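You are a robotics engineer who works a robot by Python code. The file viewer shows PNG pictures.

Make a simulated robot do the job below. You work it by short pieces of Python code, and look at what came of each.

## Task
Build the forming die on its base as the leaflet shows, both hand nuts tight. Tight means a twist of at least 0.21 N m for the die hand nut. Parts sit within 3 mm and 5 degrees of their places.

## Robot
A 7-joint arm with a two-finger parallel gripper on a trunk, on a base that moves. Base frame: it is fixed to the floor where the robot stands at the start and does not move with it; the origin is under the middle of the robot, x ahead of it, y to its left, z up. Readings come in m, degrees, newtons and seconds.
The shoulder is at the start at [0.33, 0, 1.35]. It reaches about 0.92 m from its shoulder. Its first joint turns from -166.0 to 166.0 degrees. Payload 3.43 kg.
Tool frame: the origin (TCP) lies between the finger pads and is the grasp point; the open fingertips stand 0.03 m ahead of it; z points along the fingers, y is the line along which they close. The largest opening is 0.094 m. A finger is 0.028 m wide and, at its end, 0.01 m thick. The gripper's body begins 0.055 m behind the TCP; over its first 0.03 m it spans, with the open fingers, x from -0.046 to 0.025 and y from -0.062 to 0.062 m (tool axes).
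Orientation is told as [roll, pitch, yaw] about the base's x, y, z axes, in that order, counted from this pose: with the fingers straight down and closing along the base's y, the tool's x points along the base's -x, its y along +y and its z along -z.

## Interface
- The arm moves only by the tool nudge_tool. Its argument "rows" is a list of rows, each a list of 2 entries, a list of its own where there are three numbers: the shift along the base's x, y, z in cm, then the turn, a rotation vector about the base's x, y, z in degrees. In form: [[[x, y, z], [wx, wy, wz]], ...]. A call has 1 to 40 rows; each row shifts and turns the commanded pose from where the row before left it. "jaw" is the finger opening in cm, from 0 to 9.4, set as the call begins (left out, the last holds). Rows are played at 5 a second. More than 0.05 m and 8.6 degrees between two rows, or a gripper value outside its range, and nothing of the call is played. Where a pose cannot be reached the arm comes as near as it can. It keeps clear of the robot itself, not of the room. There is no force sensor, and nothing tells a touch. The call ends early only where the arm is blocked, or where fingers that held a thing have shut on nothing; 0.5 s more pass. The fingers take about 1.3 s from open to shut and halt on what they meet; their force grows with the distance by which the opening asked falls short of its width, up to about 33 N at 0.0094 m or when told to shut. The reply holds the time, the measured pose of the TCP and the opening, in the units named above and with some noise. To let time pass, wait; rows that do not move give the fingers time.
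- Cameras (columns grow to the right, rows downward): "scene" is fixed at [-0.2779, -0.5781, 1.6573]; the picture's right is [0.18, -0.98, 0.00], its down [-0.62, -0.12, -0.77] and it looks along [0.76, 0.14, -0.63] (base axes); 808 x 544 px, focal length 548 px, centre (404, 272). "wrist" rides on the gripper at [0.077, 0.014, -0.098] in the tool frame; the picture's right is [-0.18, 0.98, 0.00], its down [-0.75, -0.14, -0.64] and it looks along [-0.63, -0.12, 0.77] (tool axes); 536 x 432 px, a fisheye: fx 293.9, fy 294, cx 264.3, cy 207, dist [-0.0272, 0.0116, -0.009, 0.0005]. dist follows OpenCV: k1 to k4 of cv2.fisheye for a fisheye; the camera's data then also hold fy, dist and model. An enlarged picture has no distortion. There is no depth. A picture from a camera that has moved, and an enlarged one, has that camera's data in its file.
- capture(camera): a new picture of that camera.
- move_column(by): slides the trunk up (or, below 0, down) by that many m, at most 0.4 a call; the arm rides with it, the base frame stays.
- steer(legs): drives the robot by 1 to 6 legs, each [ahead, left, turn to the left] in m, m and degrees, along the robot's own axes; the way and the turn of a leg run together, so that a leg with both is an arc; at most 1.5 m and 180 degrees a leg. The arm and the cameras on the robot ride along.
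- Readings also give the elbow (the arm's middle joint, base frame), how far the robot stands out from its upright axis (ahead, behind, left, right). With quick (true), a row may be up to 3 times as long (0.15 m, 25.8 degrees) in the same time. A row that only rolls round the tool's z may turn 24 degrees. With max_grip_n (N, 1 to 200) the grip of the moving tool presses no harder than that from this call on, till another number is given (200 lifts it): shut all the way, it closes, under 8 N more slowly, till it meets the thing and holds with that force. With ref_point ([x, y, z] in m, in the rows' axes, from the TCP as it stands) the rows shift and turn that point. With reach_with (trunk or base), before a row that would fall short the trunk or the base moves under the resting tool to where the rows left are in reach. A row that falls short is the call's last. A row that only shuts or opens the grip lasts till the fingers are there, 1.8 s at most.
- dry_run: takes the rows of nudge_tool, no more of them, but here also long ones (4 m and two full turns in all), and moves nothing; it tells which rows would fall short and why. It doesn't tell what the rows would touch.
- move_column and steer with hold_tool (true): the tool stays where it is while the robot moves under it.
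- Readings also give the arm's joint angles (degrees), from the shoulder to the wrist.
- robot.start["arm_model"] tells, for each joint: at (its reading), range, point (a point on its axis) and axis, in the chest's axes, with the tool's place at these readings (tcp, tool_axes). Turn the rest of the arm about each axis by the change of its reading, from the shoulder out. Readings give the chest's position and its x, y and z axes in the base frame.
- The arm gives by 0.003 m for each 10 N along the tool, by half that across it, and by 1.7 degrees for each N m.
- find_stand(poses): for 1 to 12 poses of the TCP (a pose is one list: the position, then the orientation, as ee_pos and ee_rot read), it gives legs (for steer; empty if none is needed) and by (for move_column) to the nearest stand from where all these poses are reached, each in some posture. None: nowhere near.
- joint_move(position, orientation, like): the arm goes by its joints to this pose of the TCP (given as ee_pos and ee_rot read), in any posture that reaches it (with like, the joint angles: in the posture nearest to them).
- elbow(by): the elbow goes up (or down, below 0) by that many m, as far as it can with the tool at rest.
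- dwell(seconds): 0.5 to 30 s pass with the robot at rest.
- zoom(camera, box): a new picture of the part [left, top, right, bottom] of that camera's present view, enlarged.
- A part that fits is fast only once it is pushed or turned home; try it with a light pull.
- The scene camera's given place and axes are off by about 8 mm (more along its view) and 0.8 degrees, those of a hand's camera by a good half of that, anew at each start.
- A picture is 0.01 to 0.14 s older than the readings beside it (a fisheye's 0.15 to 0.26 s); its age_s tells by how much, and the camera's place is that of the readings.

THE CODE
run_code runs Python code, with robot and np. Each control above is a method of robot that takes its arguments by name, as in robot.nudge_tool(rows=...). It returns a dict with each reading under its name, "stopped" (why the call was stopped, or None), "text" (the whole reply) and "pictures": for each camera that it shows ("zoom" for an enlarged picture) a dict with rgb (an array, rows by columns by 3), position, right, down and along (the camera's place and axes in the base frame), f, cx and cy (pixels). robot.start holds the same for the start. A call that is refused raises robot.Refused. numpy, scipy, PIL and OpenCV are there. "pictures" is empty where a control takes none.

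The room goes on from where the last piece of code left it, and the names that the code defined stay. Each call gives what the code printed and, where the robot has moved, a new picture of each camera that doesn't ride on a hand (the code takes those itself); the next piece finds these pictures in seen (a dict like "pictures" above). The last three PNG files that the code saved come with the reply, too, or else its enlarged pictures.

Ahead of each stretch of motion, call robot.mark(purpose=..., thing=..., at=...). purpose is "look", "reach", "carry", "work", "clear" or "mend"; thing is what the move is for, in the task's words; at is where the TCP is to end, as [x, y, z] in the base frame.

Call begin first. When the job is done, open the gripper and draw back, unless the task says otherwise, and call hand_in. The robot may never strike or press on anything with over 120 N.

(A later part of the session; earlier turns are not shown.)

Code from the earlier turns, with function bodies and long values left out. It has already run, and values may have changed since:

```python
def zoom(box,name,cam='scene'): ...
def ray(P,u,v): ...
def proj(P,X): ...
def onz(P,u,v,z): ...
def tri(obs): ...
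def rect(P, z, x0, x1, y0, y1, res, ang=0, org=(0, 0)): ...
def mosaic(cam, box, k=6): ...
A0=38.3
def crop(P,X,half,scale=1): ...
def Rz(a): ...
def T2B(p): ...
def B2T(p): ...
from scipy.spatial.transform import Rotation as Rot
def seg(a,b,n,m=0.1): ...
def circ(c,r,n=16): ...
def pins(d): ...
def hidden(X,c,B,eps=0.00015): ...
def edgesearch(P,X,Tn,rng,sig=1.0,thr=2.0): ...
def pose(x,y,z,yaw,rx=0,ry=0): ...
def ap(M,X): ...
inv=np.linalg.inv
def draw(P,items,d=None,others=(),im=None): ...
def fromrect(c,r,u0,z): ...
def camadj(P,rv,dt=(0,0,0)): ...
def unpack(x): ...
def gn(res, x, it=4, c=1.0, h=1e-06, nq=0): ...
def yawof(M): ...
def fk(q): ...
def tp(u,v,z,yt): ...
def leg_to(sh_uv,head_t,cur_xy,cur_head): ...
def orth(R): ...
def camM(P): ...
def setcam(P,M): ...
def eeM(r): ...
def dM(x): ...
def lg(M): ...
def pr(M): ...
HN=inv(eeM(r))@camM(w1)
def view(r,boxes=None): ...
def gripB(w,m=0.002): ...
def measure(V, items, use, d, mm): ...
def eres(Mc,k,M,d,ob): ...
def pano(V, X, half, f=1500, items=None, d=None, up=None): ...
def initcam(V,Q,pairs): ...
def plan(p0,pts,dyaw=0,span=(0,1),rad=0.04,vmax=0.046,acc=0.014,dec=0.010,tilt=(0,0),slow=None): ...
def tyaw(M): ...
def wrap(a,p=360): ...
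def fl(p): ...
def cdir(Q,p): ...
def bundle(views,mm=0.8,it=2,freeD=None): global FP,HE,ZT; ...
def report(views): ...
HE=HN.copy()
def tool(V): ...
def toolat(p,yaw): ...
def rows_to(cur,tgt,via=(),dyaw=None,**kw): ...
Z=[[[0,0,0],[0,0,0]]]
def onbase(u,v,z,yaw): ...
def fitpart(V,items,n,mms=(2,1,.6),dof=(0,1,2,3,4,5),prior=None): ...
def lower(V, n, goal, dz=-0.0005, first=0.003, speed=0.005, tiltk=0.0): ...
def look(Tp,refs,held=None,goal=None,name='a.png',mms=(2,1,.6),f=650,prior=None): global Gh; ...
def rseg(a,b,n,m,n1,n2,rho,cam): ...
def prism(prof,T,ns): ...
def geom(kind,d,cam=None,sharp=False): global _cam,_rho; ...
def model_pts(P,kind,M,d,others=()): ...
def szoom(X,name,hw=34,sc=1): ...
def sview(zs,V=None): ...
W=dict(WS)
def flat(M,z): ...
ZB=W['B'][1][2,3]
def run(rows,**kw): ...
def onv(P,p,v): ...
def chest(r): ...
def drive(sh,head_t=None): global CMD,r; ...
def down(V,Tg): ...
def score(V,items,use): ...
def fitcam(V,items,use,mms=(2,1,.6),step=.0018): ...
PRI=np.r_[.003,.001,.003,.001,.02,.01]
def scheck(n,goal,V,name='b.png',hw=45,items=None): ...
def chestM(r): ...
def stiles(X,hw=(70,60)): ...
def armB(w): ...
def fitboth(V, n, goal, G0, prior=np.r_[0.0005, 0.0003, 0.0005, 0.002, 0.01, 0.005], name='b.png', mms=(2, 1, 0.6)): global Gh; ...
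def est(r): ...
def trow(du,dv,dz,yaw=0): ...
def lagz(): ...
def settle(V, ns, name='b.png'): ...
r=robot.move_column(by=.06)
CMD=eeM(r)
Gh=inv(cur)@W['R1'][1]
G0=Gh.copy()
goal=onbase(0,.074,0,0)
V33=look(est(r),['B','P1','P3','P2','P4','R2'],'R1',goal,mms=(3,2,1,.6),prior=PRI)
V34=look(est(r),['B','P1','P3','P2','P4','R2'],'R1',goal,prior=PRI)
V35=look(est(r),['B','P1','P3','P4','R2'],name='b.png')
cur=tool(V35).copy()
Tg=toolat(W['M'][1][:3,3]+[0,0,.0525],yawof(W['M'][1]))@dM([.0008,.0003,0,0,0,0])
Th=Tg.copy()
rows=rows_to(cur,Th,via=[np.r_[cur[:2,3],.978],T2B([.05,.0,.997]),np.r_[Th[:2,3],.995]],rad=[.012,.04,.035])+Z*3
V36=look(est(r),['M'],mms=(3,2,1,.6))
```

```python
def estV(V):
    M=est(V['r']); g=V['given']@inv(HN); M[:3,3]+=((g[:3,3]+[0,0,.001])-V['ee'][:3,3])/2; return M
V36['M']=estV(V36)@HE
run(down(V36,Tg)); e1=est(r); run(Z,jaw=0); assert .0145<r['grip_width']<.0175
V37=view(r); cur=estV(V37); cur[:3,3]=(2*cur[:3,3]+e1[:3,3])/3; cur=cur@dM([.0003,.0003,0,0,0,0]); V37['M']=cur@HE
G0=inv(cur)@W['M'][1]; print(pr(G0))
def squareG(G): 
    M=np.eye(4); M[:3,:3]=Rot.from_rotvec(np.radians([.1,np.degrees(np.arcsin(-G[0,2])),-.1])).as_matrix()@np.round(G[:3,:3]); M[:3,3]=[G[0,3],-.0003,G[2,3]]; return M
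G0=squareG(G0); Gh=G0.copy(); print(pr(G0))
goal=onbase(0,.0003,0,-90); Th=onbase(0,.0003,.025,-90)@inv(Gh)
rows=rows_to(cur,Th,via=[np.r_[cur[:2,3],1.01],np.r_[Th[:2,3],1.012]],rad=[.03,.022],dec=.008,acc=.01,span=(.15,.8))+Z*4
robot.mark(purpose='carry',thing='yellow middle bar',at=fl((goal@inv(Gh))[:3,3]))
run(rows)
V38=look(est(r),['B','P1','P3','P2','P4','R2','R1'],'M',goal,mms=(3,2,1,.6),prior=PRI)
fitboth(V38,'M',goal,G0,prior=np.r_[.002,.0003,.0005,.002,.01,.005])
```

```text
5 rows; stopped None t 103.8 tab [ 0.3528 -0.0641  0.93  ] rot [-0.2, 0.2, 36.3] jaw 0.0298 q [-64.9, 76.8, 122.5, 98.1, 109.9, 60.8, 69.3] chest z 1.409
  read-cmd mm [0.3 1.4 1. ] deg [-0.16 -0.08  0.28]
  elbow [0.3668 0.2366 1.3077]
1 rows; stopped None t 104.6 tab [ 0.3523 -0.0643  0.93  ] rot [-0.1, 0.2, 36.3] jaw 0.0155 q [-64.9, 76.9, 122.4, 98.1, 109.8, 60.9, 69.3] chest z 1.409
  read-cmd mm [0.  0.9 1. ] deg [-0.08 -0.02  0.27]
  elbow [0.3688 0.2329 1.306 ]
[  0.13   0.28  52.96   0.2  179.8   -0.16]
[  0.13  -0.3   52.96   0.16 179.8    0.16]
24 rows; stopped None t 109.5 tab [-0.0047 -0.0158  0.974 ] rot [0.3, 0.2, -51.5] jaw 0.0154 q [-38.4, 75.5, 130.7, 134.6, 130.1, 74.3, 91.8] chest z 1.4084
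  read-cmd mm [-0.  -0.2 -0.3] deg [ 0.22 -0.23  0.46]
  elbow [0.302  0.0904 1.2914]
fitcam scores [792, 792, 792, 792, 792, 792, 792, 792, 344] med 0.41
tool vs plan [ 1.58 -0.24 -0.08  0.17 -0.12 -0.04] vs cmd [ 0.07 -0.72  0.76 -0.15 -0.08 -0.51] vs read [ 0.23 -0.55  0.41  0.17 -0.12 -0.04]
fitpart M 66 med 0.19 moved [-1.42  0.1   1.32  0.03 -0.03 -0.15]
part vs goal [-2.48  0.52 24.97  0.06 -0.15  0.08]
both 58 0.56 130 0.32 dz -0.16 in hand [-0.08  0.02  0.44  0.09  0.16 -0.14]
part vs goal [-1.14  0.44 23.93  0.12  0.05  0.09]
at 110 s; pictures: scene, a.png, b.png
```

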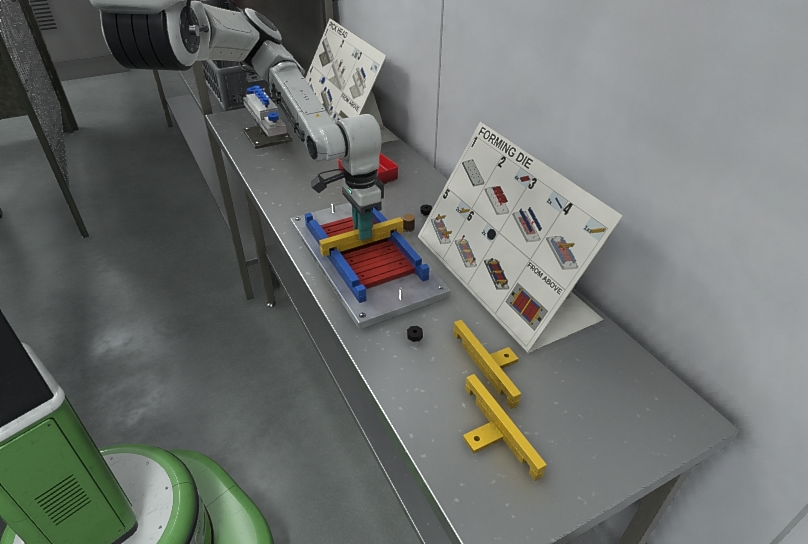

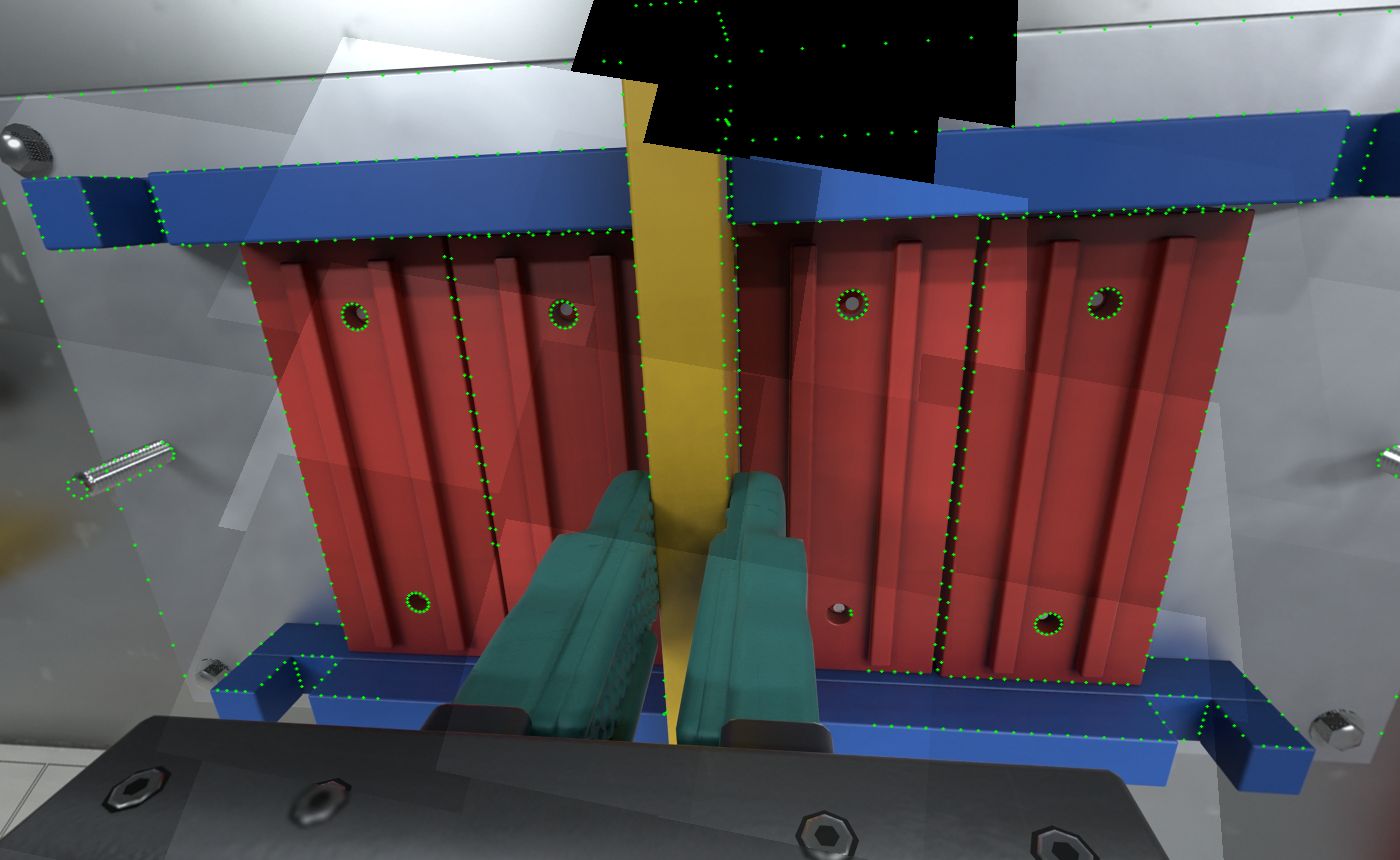

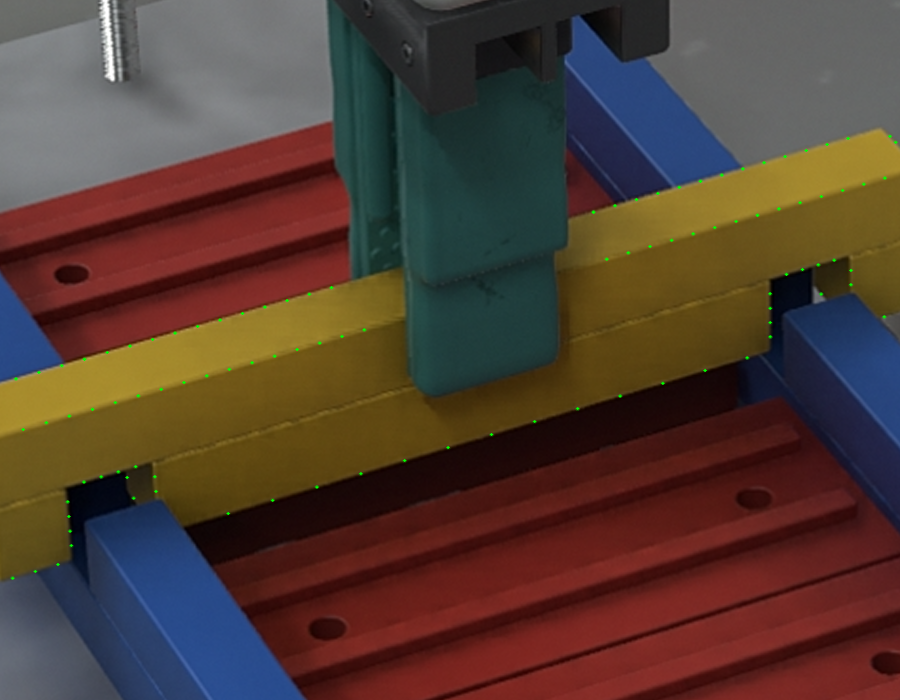

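```python
def err(n,goal):
    M=W[n][1]; return np.r_[(M[:3,3]-goal[:3,3])@Rz(A0)*1000,wrap(yawof(M)-yawof(goal))]
G0=Gh.copy(); ALL=['B','P1','P3','P2','P4','R2','R1']
e=err('M',goal); print(e)
run([trow(-e[0],-e[1],-2,-e[3]),trow(0,0,-2.5)]+Z*3)
V39=look(est(r),ALL,'M',goal,prior=PRI)
fitboth(V39,'M',goal,G0); print(err('M',goal))
```

```text
[ 0.4428  1.1447 23.9315  0.0946]
5 rows; stopped None t 110.6 tab [-0.0052 -0.0145  0.9707] rot [0.3, 0.2, -51.5] jaw 0.0154 q [-38.2, 75.1, 131.0, 134.0, 130.4, 74.0, 91.9] chest z 1.4084
  read-cmd mm [-1.6  1.6  0.9] deg [ 0.22 -0.23  0.56]
  elbow [0.2979 0.0861 1.288 ]
fitcam scores [755, 755, 755, 754, 415, 396, 308, 253, 197] med 0.38
tool vs plan [-0.57  0.27  0.65  0.15 -0.12 -0.05] vs cmd [ 0.37 -0.27  0.29 -0.16 -0.09 -0.61] vs read [-1.91 -0.04  1.14  0.15 -0.12 -0.05]
fitpart M 66 med 0.2 moved [-0.84  0.19  1.16  0.04 -0.27  0.01]
part vs goal [-1.13  0.65 21.22  0.17 -0.23  0.11]
both 58 0.5 124 0.31 dz -0.42 in hand [ 0.04  0.03  0.31  0.05 -0.02 -0.05]
part vs goal [-0.25  0.5  19.95  0.18  0.02  0.06]
[ 0.4951  0.2529 19.9525  0.0576]
at 111 s; pictures: scene, a.png, b.png
```

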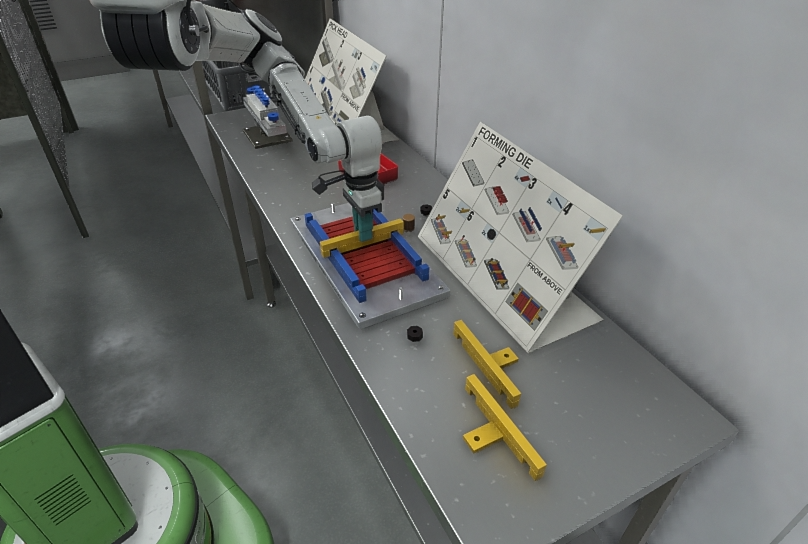

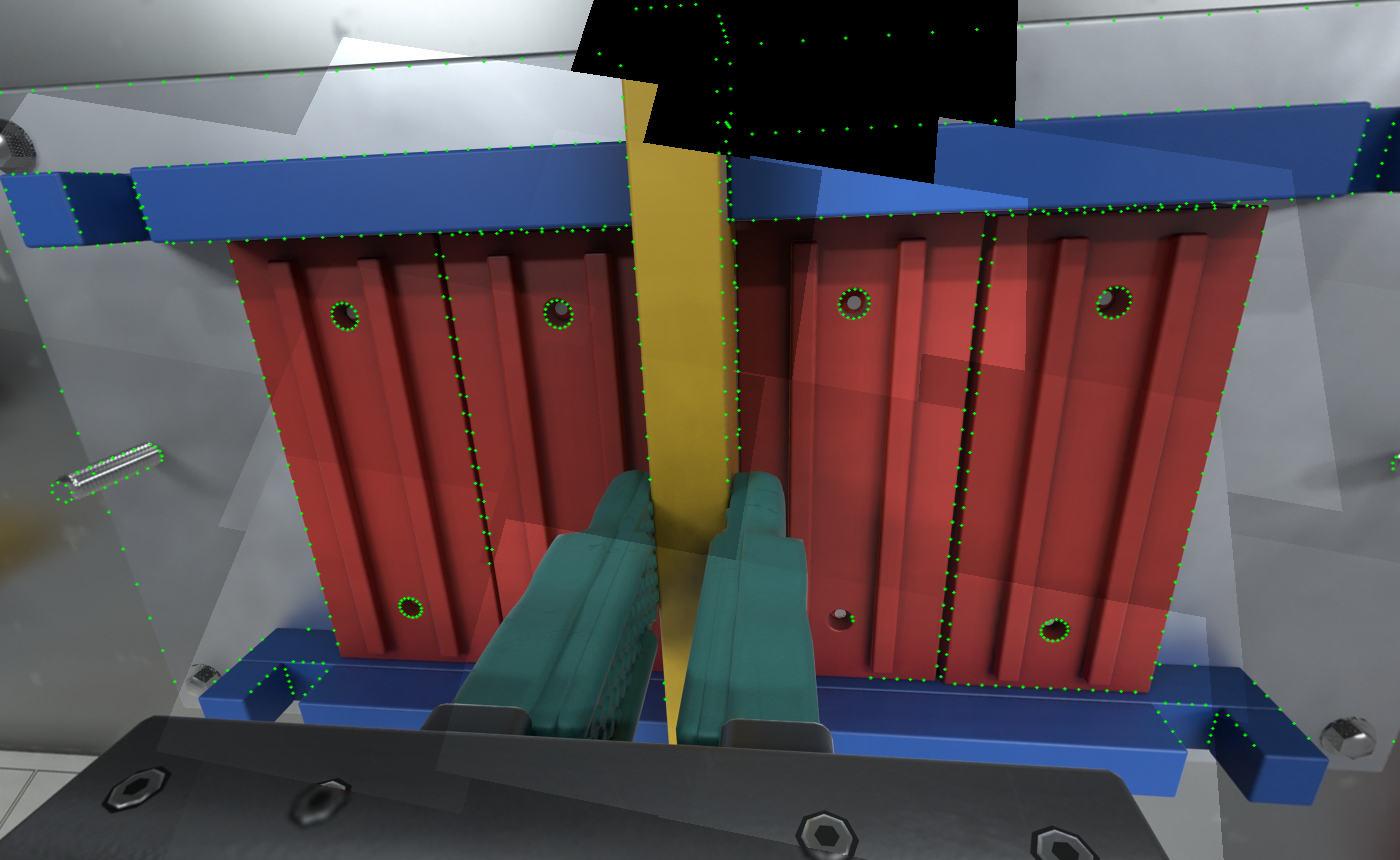

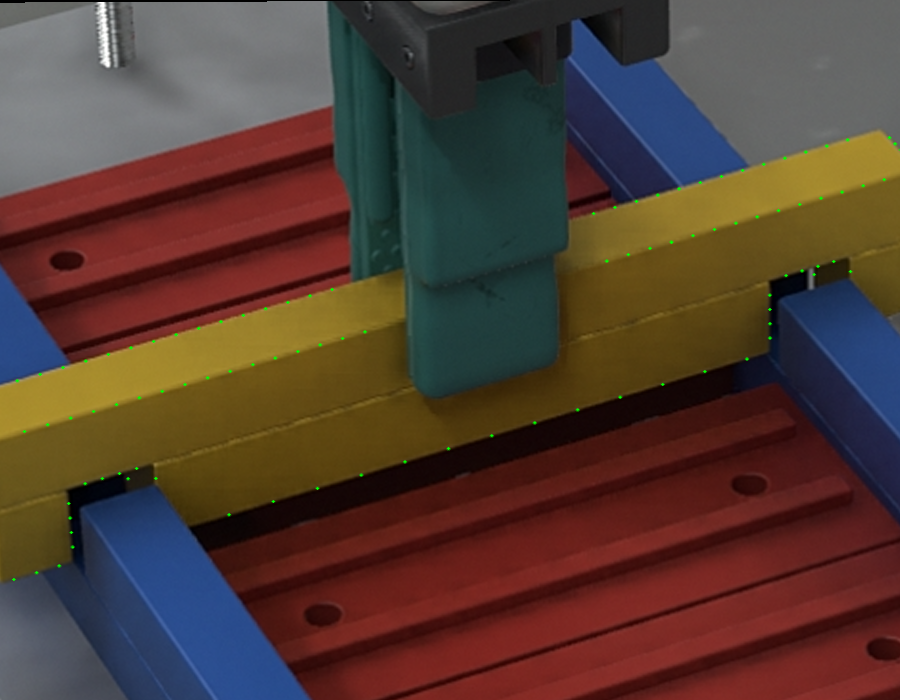

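```python
e=err('M',goal)
run([trow(-e[0],-e[1],-1.5),trow(0,0,-3),trow(0,0,-4.5)])
assert lagz()<2.4
run([trow(0,0,-5),trow(0,0,-5),trow(0,0,-2.3)]+Z*2)
V40=look(est(r),ALL,'M',goal,prior=PRI)
fitboth(V40,'M',goal,G0); print(err('M',goal))
```

```text
3 rows; stopped None t 111.6 tab [-0.0045 -0.017   0.9615] rot [0.3, 0.3, -51.5] jaw 0.0155 q [-37.9, 74.4, 131.7, 132.7, 131.1, 73.4, 92.2] chest z 1.4084
  read-cmd mm [0.7 0.6 0.7] deg [ 0.3  -0.17  0.56]
  elbow [0.2979 0.088  1.284 ]
5 rows; stopped None t 112.7 tab [-0.0053 -0.0166  0.9499] rot [0.3, 0.2, -51.5] jaw 0.0155 q [-38.3, 72.8, 132.6, 131.2, 132.4, 73.2, 93.0] chest z 1.4087
  read-cmd mm [-0.2  0.4  1.4] deg [ 0.22 -0.23  0.56]
  elbow [0.2942 0.0919 1.2739]
fitcam scores [583, 583, 583, 583, 444, 428, 252, 242, 217] med 0.46
tool vs plan [ 0.57  0.46 -0.27  0.19 -0.04 -0.05] vs cmd [-0.32  0.3  -1.13 -0.12 -0.01 -0.61] vs read [-0.78  0.15  0.22  0.19 -0.04 -0.05]
fitpart M 48 med 0.15 moved [ 0.18  2.26 10.59 -0.01  0.81 -0.15]
part vs goal [ 0.81  2.77 11.09  0.14  0.91 -0.09]
both 41 0.34 87 0.32 dz -0.46 in hand [ 0.11  0.04  0.35 -0.   -0.03 -0.03]
part vs goal [0.7  0.53 0.07 0.09 0.09 0.08]
[ 0.5361 -0.6948  0.0724  0.0813]
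at 113 s; pictures: scene, a.png, b.png
```

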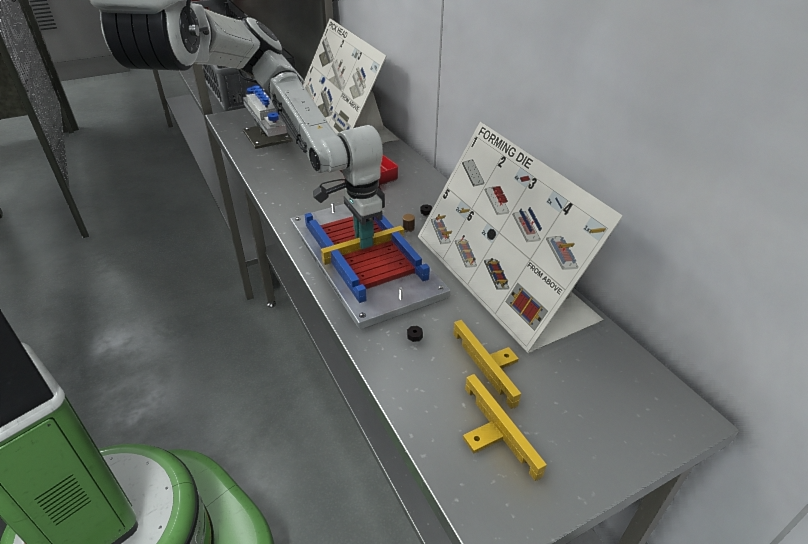

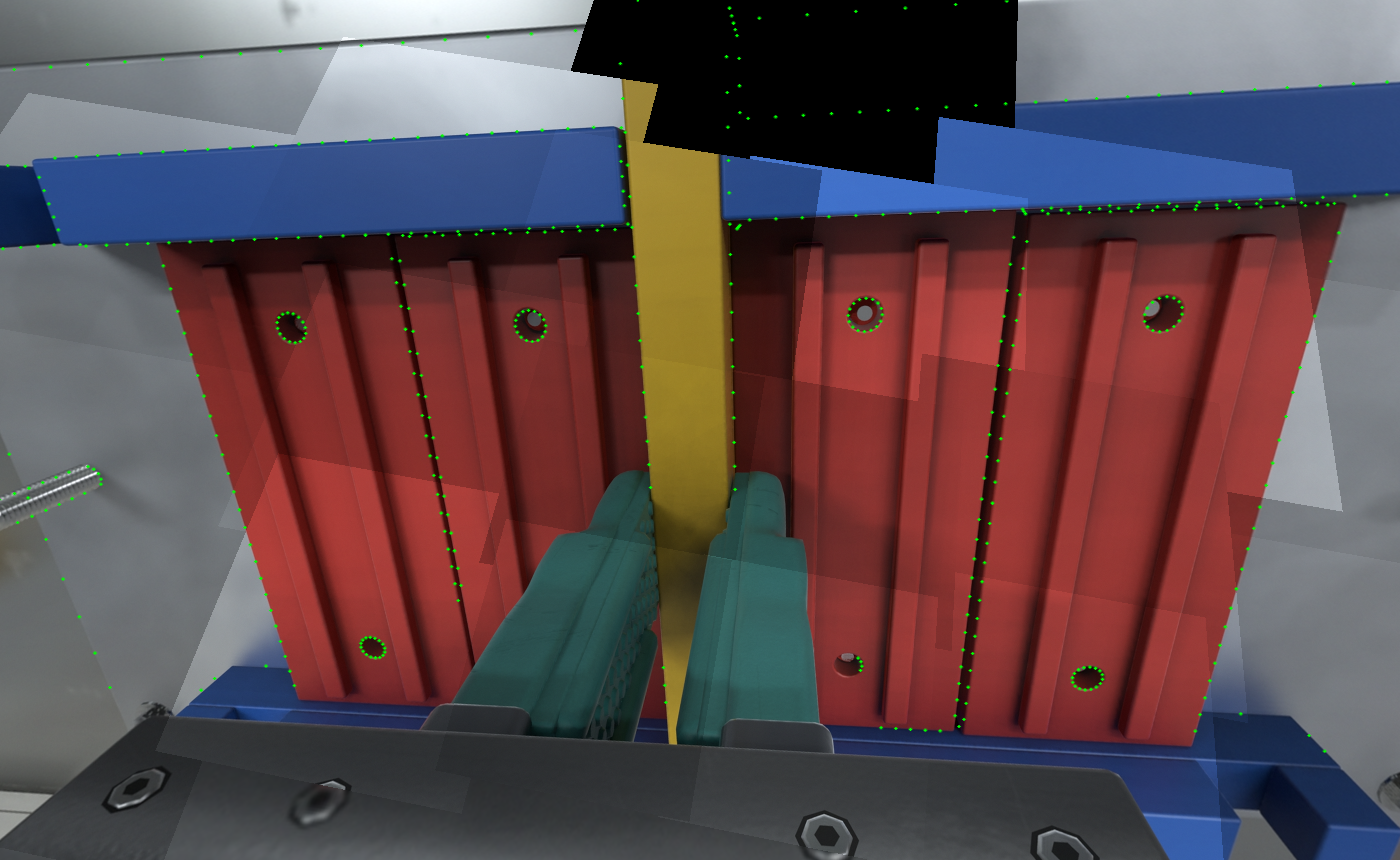

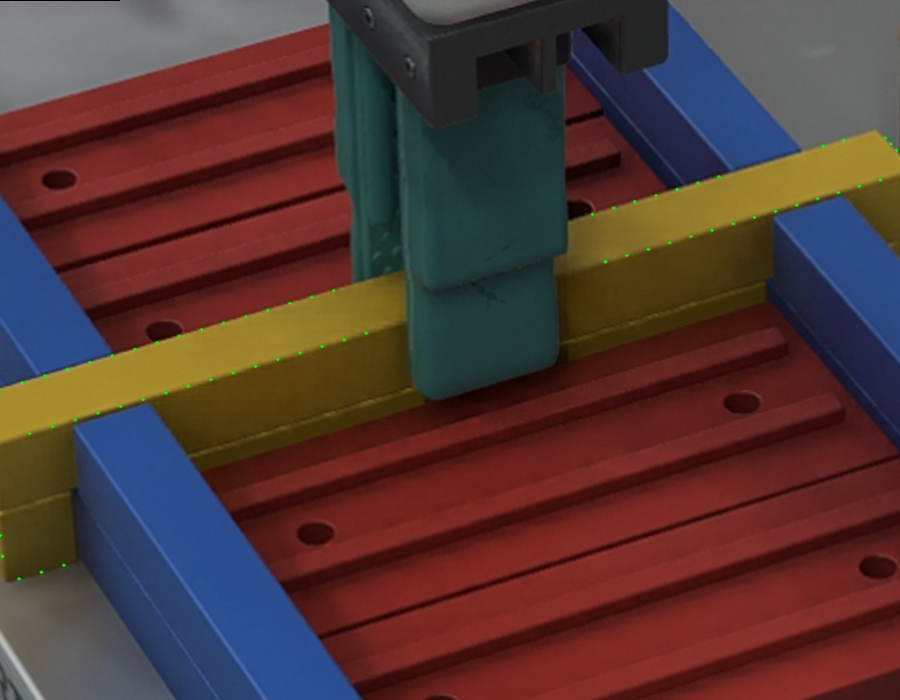

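```python
robot.mark(purpose='clear',thing='yellow middle bar',at=fl(tool(V40)[:3,3]+[0,0,.03]))
run(Z,jaw=2.9)
W['M']=('bar',flat(W['M'][1],ZB)); ALL.append('M')
V41=look(est(r),ALL,name='b.png'); settle(V41,['R1','R2','M','P4','P2'])
cur=tool(V41).copy(); cur[2,3]=CMD[2,3]-.0005
Tg=toolat(W['E2'][1][:3,3]+[0,0,.050],yawof(W['E2'][1])+180)@dM([.0008,.0003,0,0,0,0]); Th=Tg.copy(); Th[2,3]+=.03
rows=rows_to(cur,Th,via=[np.r_[cur[:2,3],1.0],np.r_[Th[:2,3],.997]],rad=.03,span=(.12,.85))+Z*3
robot.mark(purpose='reach',thing='first yellow end bar',at=fl(Tg[:3,3]))
run(rows)
V42=look(est(r),['E2','E1','N1'],mms=(3,2,1,.6),name='c.png')
assert np.abs(pr(inv(est(r))@tool(V42))[:3]).max()<3
run(down(V42,Tg)); run(Z,jaw=0)
V43=look(est(r),['E2','E1']); cur=tool(V43); Gh=inv(cur)@W['E2'][1]; print(pr(Gh))
fitpart(V43,W,'E2',dof=[0,1,5]); Gh=inv(cur)@W['E2'][1]; G0=Gh.copy(); print(pr(Gh))
```

```text
1 rows; stopped None t 113.6 tab [-0.0048 -0.0159  0.9493] rot [0.1, 0.1, -52.0] jaw 0.0285 q [-38.1, 72.9, 132.7, 131.1, 132.5, 73.0, 93.3] chest z 1.4087
  read-cmd mm [-0.2  1.2  0.8] deg [ 0.02 -0.14  0.06]
  elbow [0.2942 0.0919 1.2739]
fitcam scores [602, 601, 596, 594, 440, 440, 307, 287, 200] med 0.48
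tool vs plan [-0.16  0.22 -0.43  0.03 -0.03 -0.15] vs cmd [-0.42  0.57 -0.69 -0.09 -0.1  -0.21] vs read [-1.51 -0.07  0.06  0.03 -0.03 -0.15]
R1 [ 0.04 74.09  0.  ] 0.24 [(250, 0.21), (238, 0.36)]
R2 [ -0.08 -73.74   0.  ] -0.12 [(17, 0.47), (155, 0.21)]
M [ 0.16 -0.54  0.  ] -90.23 [(72, 0.71), (88, 0.3)]
P4 [-93.78   0.04   0.  ] 90.08 [(98, 0.18), (118, 0.17)]
P2 [94.82 -0.2   0.  ] 90.03 [(229, 0.38), (40, 0.17)]
21 rows; stopped None t 117.9 tab [-0.4045 -0.0723  0.9559] rot [0.0, 0.0, 36.5] jaw 0.0285 q [29.5, 54.2, 87.0, 82.6, 125.9, 88.2, -0.5] chest z 1.4085
  read-cmd mm [-0.6  1.7 -1.3] deg [ 0.12 -0.12  0.09]
  elbow [-0.0757  0.0119  1.1938]
fitcam scores [206, 206, 206, 206, 206, 206, 206, 206, 141] med 0.25
tool vs plan [-1.04  0.18 -0.36  0.03 -0.02  0.04] vs cmd [-0.14  0.02  1.39  0.01 -0.19 -0.06] vs read [ 0.39 -1.69  0.14  0.03 -0.02  0.04]
5 rows; stopped None t 119.2 tab [-0.4046 -0.0737  0.9287] rot [0.0, 0.0, 36.9] jaw 0.0285 q [30.7, 52.9, 88.1, 78.5, 126.8, 84.6, 0.5] chest z 1.4085
  read-cmd mm [-0.5  0.6  0.7] deg [ 0.11 -0.16  0.34]
  elbow [-0.0771  0.0165  1.1879]
1 rows; stopped None t 120.0 tab [-0.4033 -0.0737  0.9277] rot [0.0, 0.0, 36.9] jaw 0.0156 q [30.7, 53.0, 88.0, 78.5, 126.8, 84.7, 0.5] chest z 1.4085
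  read-cmd mm [ 0.6  1.4 -0.3] deg [ 0.11 -0.16  0.34]
  elbow [-0.0771  0.0165  1.1879]
fitcam scores [167, 167, 167, 167, 98, 76, 67, 45, 41] med 0.34
tool vs plan [ 0.74  1.09 -0.7   0.01 -0.06  0.01] vs cmd [ 0.89 -0.04  0.15  0.01 -0.25 -0.33] vs read [ 2.18 -0.77 -0.2   0.01 -0.06  0.01]
[ -1.77  -0.24  51.25 179.99   0.43  -0.09]
fitpart E2 122 med 0.27 moved [ 0.07 -0.    0.    0.    0.    0.11]
[ -1.7   -0.23  51.25 179.99   0.26  -0.09]
at 120 s; pictures: scene, b.png, c.png, a.png
```

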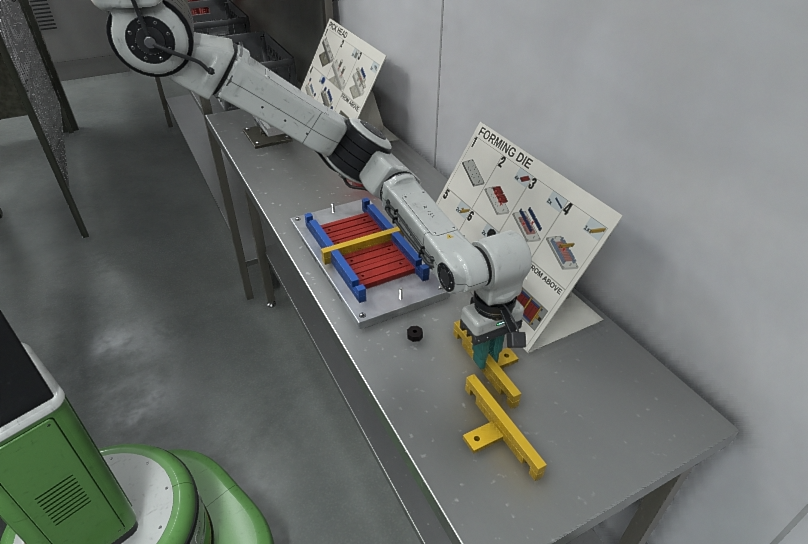

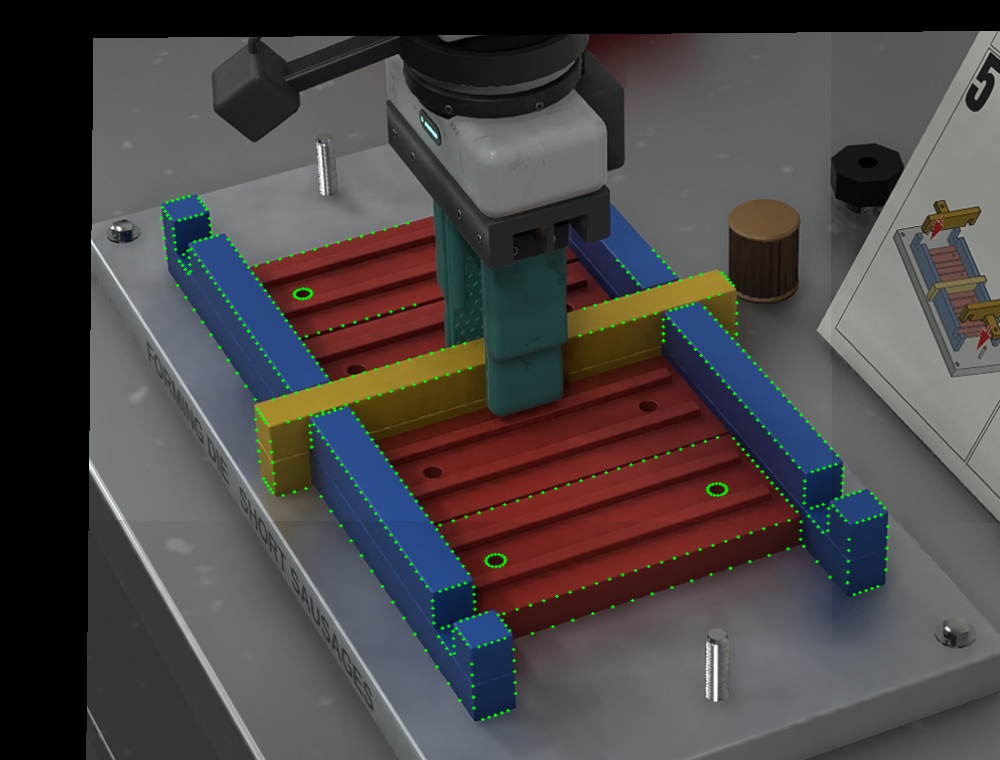

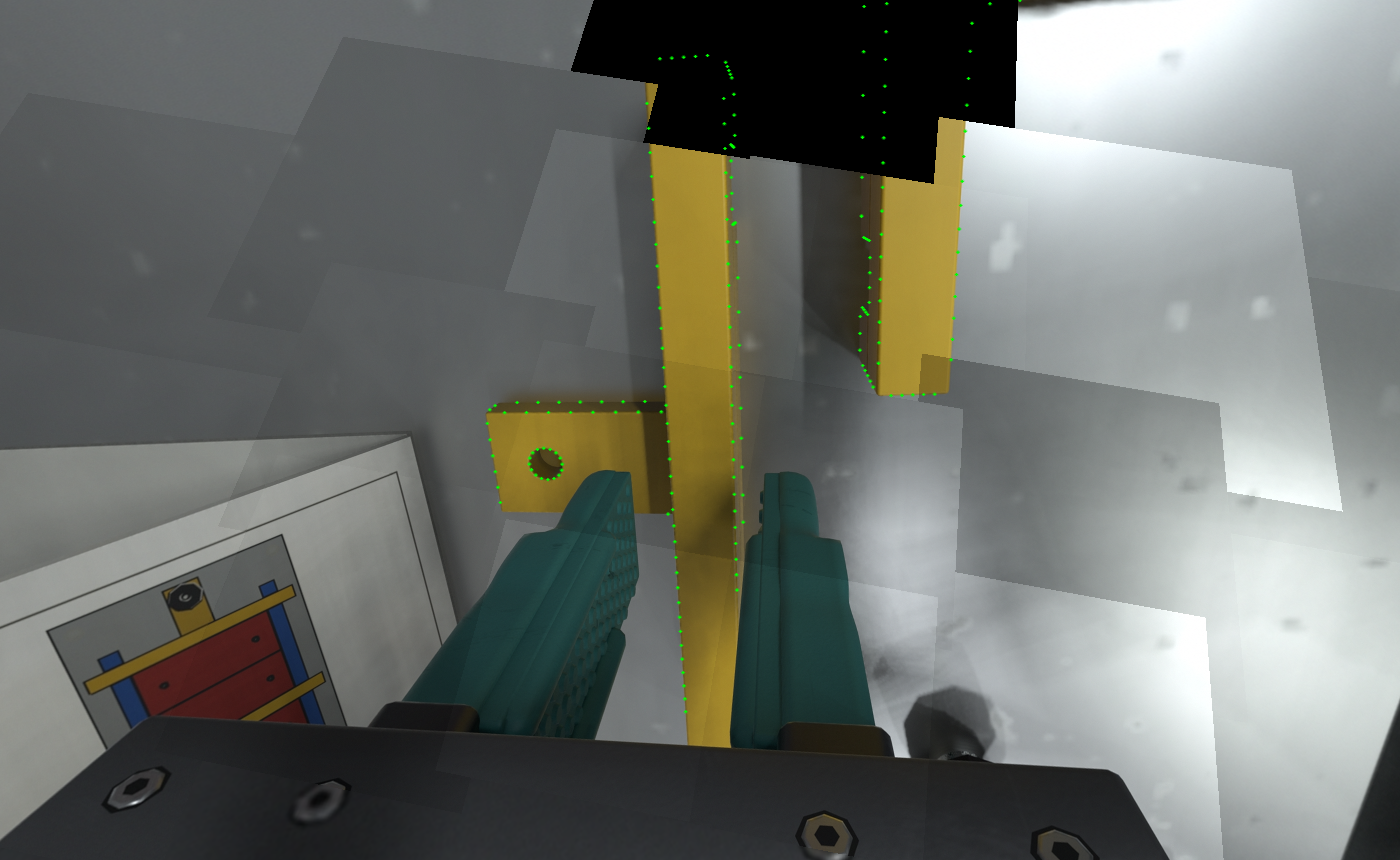

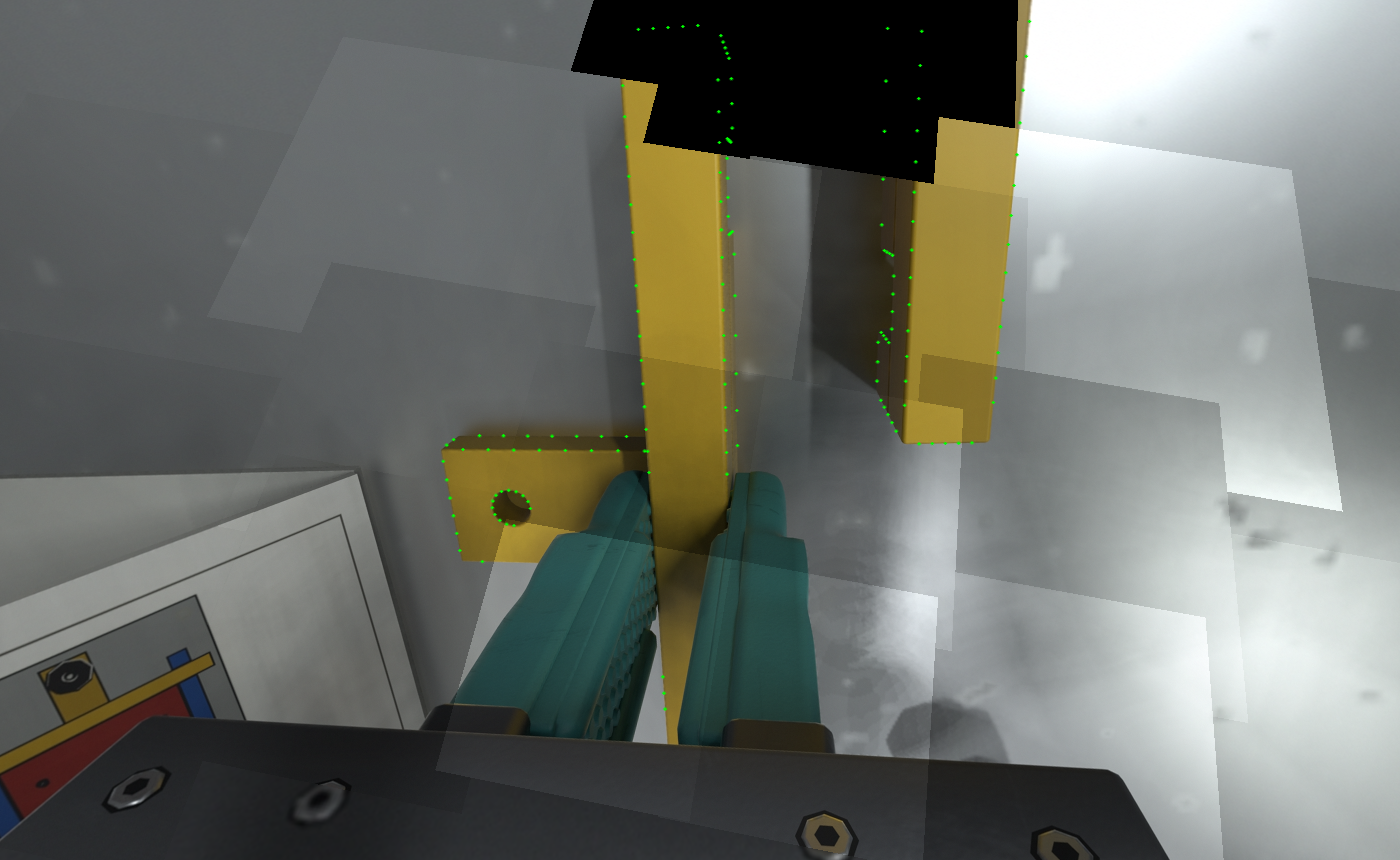

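```python
def notchgoal(u,yaw):
    a,b=ap(W['R1'][1],[u,0,0]),ap(W['R2'][1],[u,0,0]); print('rail spacing',np.linalg.norm(a-b)); c=(a+b)/2
    y=np.degrees(np.arctan2(*(a-b)[1::-1])); return pose(*c,y-90+yaw)
PRB=np.r_[.001,.0005,.0005,.001,.01,.01]
goal=notchgoal(-.131,90); Th=goal@dM([0,0,.035,0,0,0])@inv(Gh)
rows=rows_to(cur,Th,via=[np.r_[cur[:2,3],1.012],np.r_[Th[:2,3],1.014]],rad=[.025,.02],dec=.008,acc=.01,span=(.2,.85))+Z*4
robot.mark(purpose='carry',thing='first yellow end bar',at=fl((goal@inv(Gh))[:3,3]))
run(rows)
V44=look(est(r),ALL,'E2',goal,mms=(3,2,1,.6),prior=PRB)
fitboth(V44,'E2',goal,G0); print(err('E2',goal))
```

```text
rail spacing 0.14701562260850823
23 rows; stopped None t 124.7 tab [-0.1358 -0.0152  0.984 ] rot [-0.1, -0.1, -51.6] jaw 0.0155 q [-19.0, 67.1, 121.0, 130.4, 127.4, 83.7, 79.5] chest z 1.4082
  read-cmd mm [ 0.  -0.1  0.6] deg [-0.3  -0.1   0.21]
  elbow [0.2022 0.0174 1.248 ]
fitcam scores [702, 702, 702, 702, 702, 702, 702, 702, 702] med 0.45
tool vs plan [ 0.49 -0.26  0.25  0.03 -0.01  0.06] vs cmd [-0.94 -0.58  0.11  0.14 -0.3  -0.15] vs read [-0.86 -0.56  0.76  0.03 -0.01  0.06]
fitpart E2 128 med 0.35 moved [-0.12  0.06 -0.11 -0.05 -0.44 -0.03]
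part vs goal [-1.09 -0.13 34.93  0.08 -0.39 -0.22]
both 123 0.4 194 0.29 dz -0.14 in hand [-0.14  0.04 -0.08 -0.07 -0.17  0.03]
part vs goal [-1.1  -0.15 34.81  0.05 -0.11 -0.16]
[ 0.1495 -1.1024 34.8121 -0.162 ]
at 125 s; pictures: scene, a.png, b.png
```

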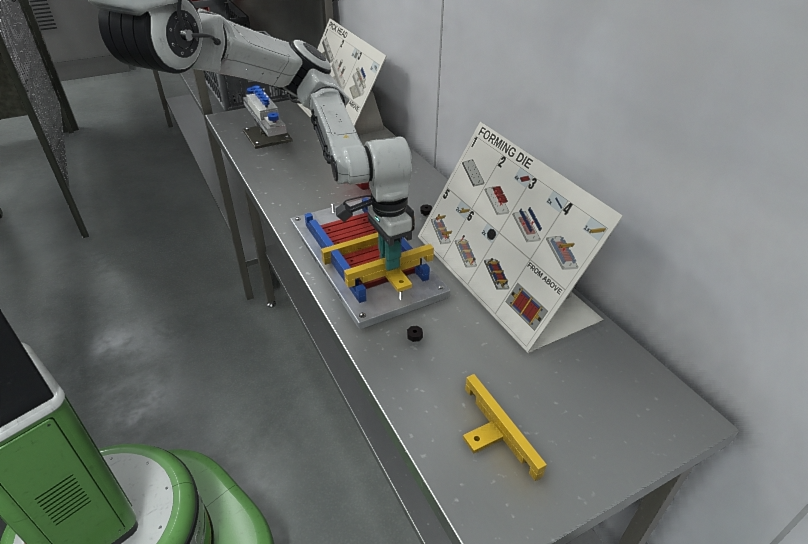

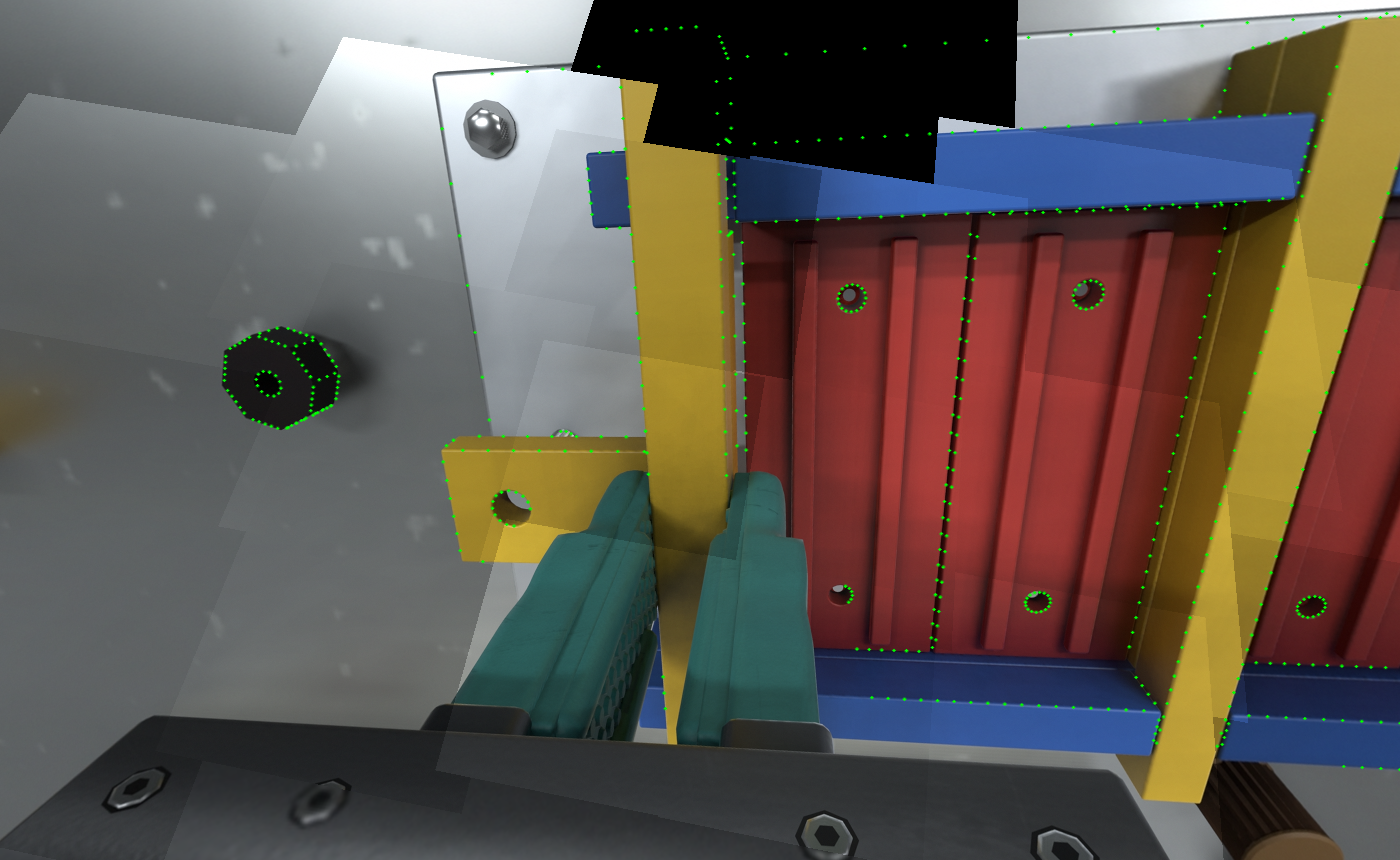

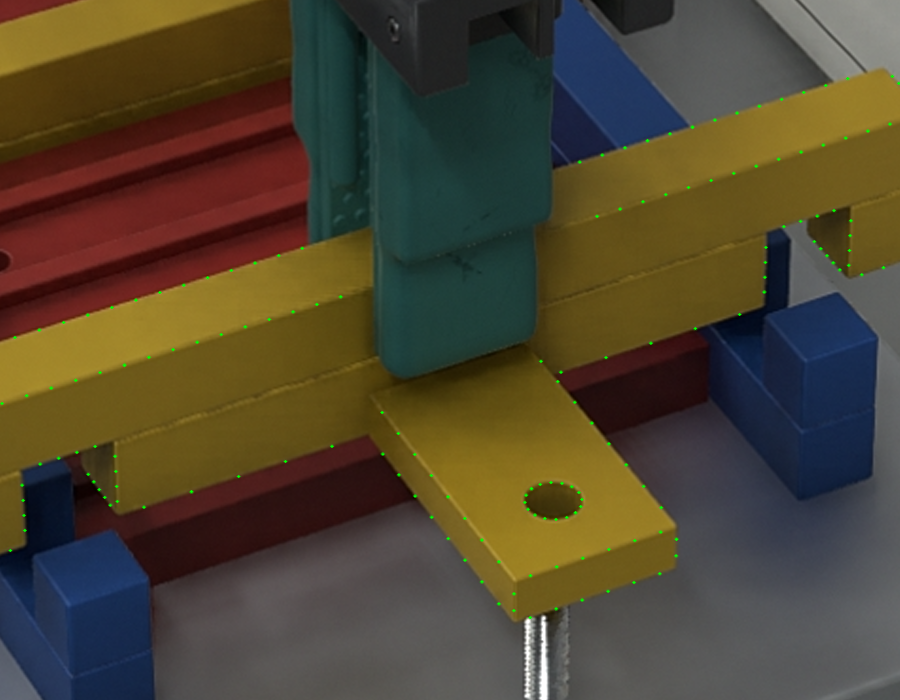

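```python
e=err('E2',goal); G0=Gh.copy()
run([trow(-e[0],-e[1],-1.5,-e[3]),trow(0,0,-3),trow(0,0,-4.5),trow(0,0,-4.5),trow(0,0,-2)]+Z*3)
V45=look(est(r),ALL,'E2',goal,prior=PRB)
fitboth(V45,'E2',goal,G0); print(err('E2',goal))
```

```text
8 rows; stopped None t 126.4 tab [-0.1364 -0.0152  0.9677] rot [-0.1, 0.0, -51.1] jaw 0.0155 q [-19.1, 66.0, 122.9, 128.7, 129.2, 82.3, 79.4] chest z 1.4082
  read-cmd mm [ 0.3 -1.2 -0.2] deg [-0.22 -0.04  0.54]
  elbow [0.1989 0.0199 1.2395]
fitcam scores [555, 555, 555, 555, 555, 248, 196, 162, 105] med 0.45
tool vs plan [ 2.24  0.77  0.43  0.02 -0.06  0.06] vs cmd [-0.28 -0.08  1.09  0.13 -0.25 -0.49] vs read [ 0.9   0.44  0.93  0.02 -0.06  0.06]
fitpart E2 126 med 0.29 moved [ 0.07 -0.04  0.13 -0.03 -0.16 -0.03]
part vs goal [ 0.77 -0.57 18.61  0.01 -0.33  0.31]
both 122 0.3 172 0.26 dz 0.05 in hand [ 0.02 -0.03  0.07 -0.04  0.02 -0.  ]
part vs goal [ 0.72 -0.56 18.6  -0.01 -0.14  0.34]
[ 0.5581  0.7185 18.5964  0.3351]
at 126 s; pictures: scene, a.png, b.png
```

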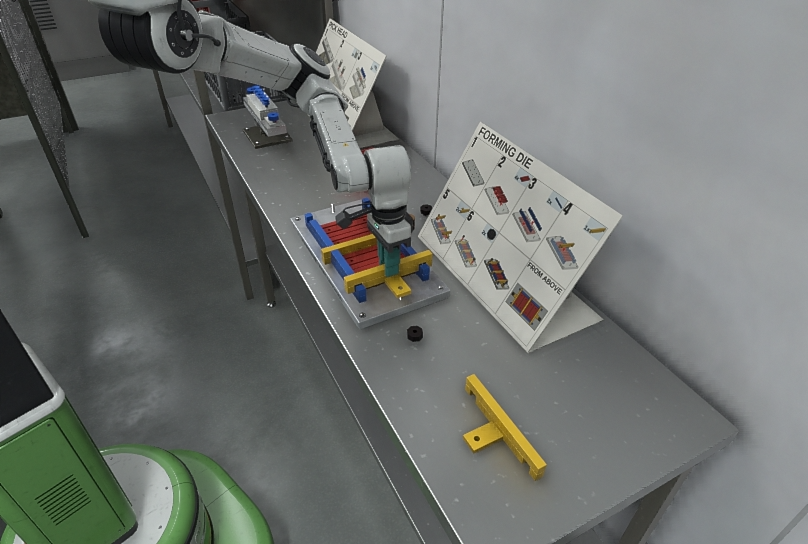

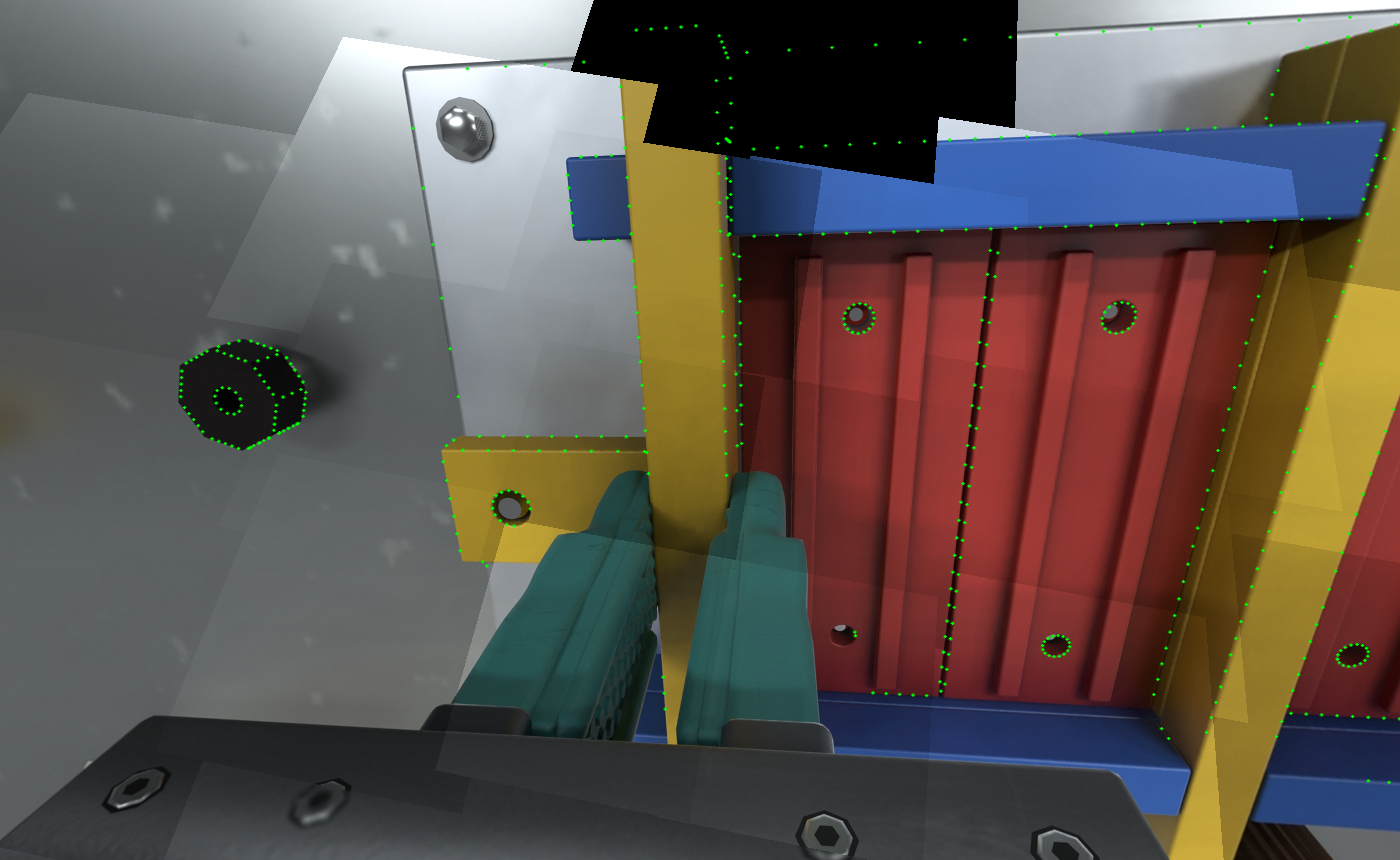

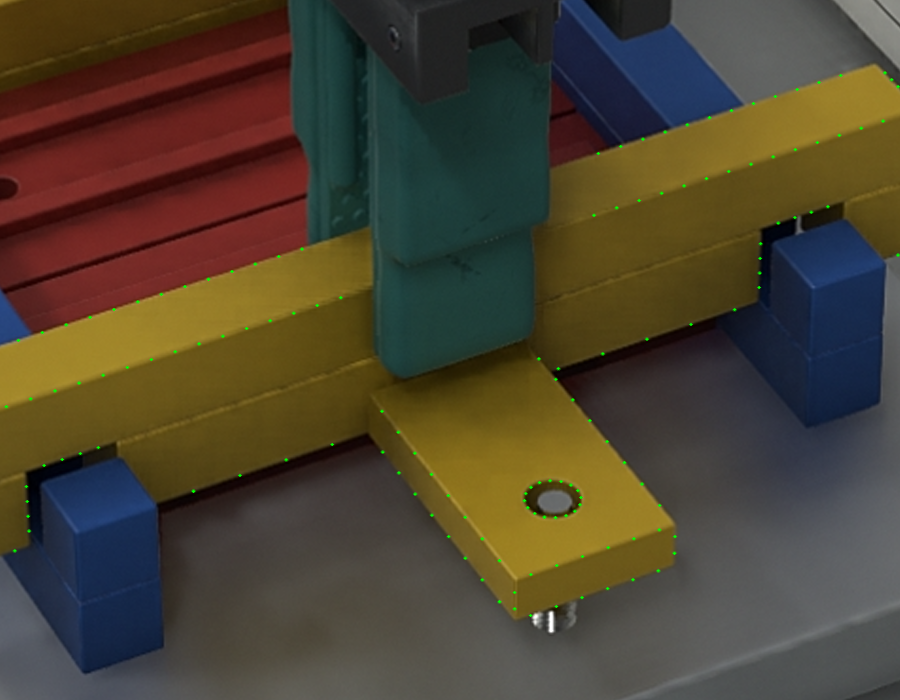

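```python
e=err('E2',goal)
run([trow(-e[0],-e[1],0,-e[3]),trow(0,0,-1),trow(0,0,-2.5),trow(0,0,-3.5)]+Z*2)
V46=look(est(r),ALL,'E2',goal,prior=PRB); print(err('E2',goal))
```

```text
6 rows; stopped None t 127.8 tab [-0.1363 -0.0133  0.9614] rot [-0.1, 0.0, -51.7] jaw 0.0155 q [-19.0, 65.9, 123.6, 128.0, 129.7, 81.6, 80.0] chest z 1.4082
  read-cmd mm [-0.8  1.3  0.5] deg [-0.22 -0.03  0.28]
  elbow [0.1972 0.0234 1.2392]
fitcam scores [521, 521, 520, 520, 345, 312, 241, 241, 159] med 0.5
tool vs plan [-0.29  0.89 -0.33 -0.02  0.02 -0.12] vs cmd [-0.16  0.77 -0.37  0.09 -0.18 -0.4 ] vs read [-1.64  0.59  0.17 -0.02  0.02 -0.12]
fitpart E2 113 med 0.44 moved [ 0.14 -0.14  0.33 -0.04 -0.23  0.02]
part vs goal [ 0.32 -1.   13.34 -0.09 -0.44 -0.07]
[ 0.9997  0.3234 13.3409 -0.0655]
at 128 s; pictures: scene, a.png
```

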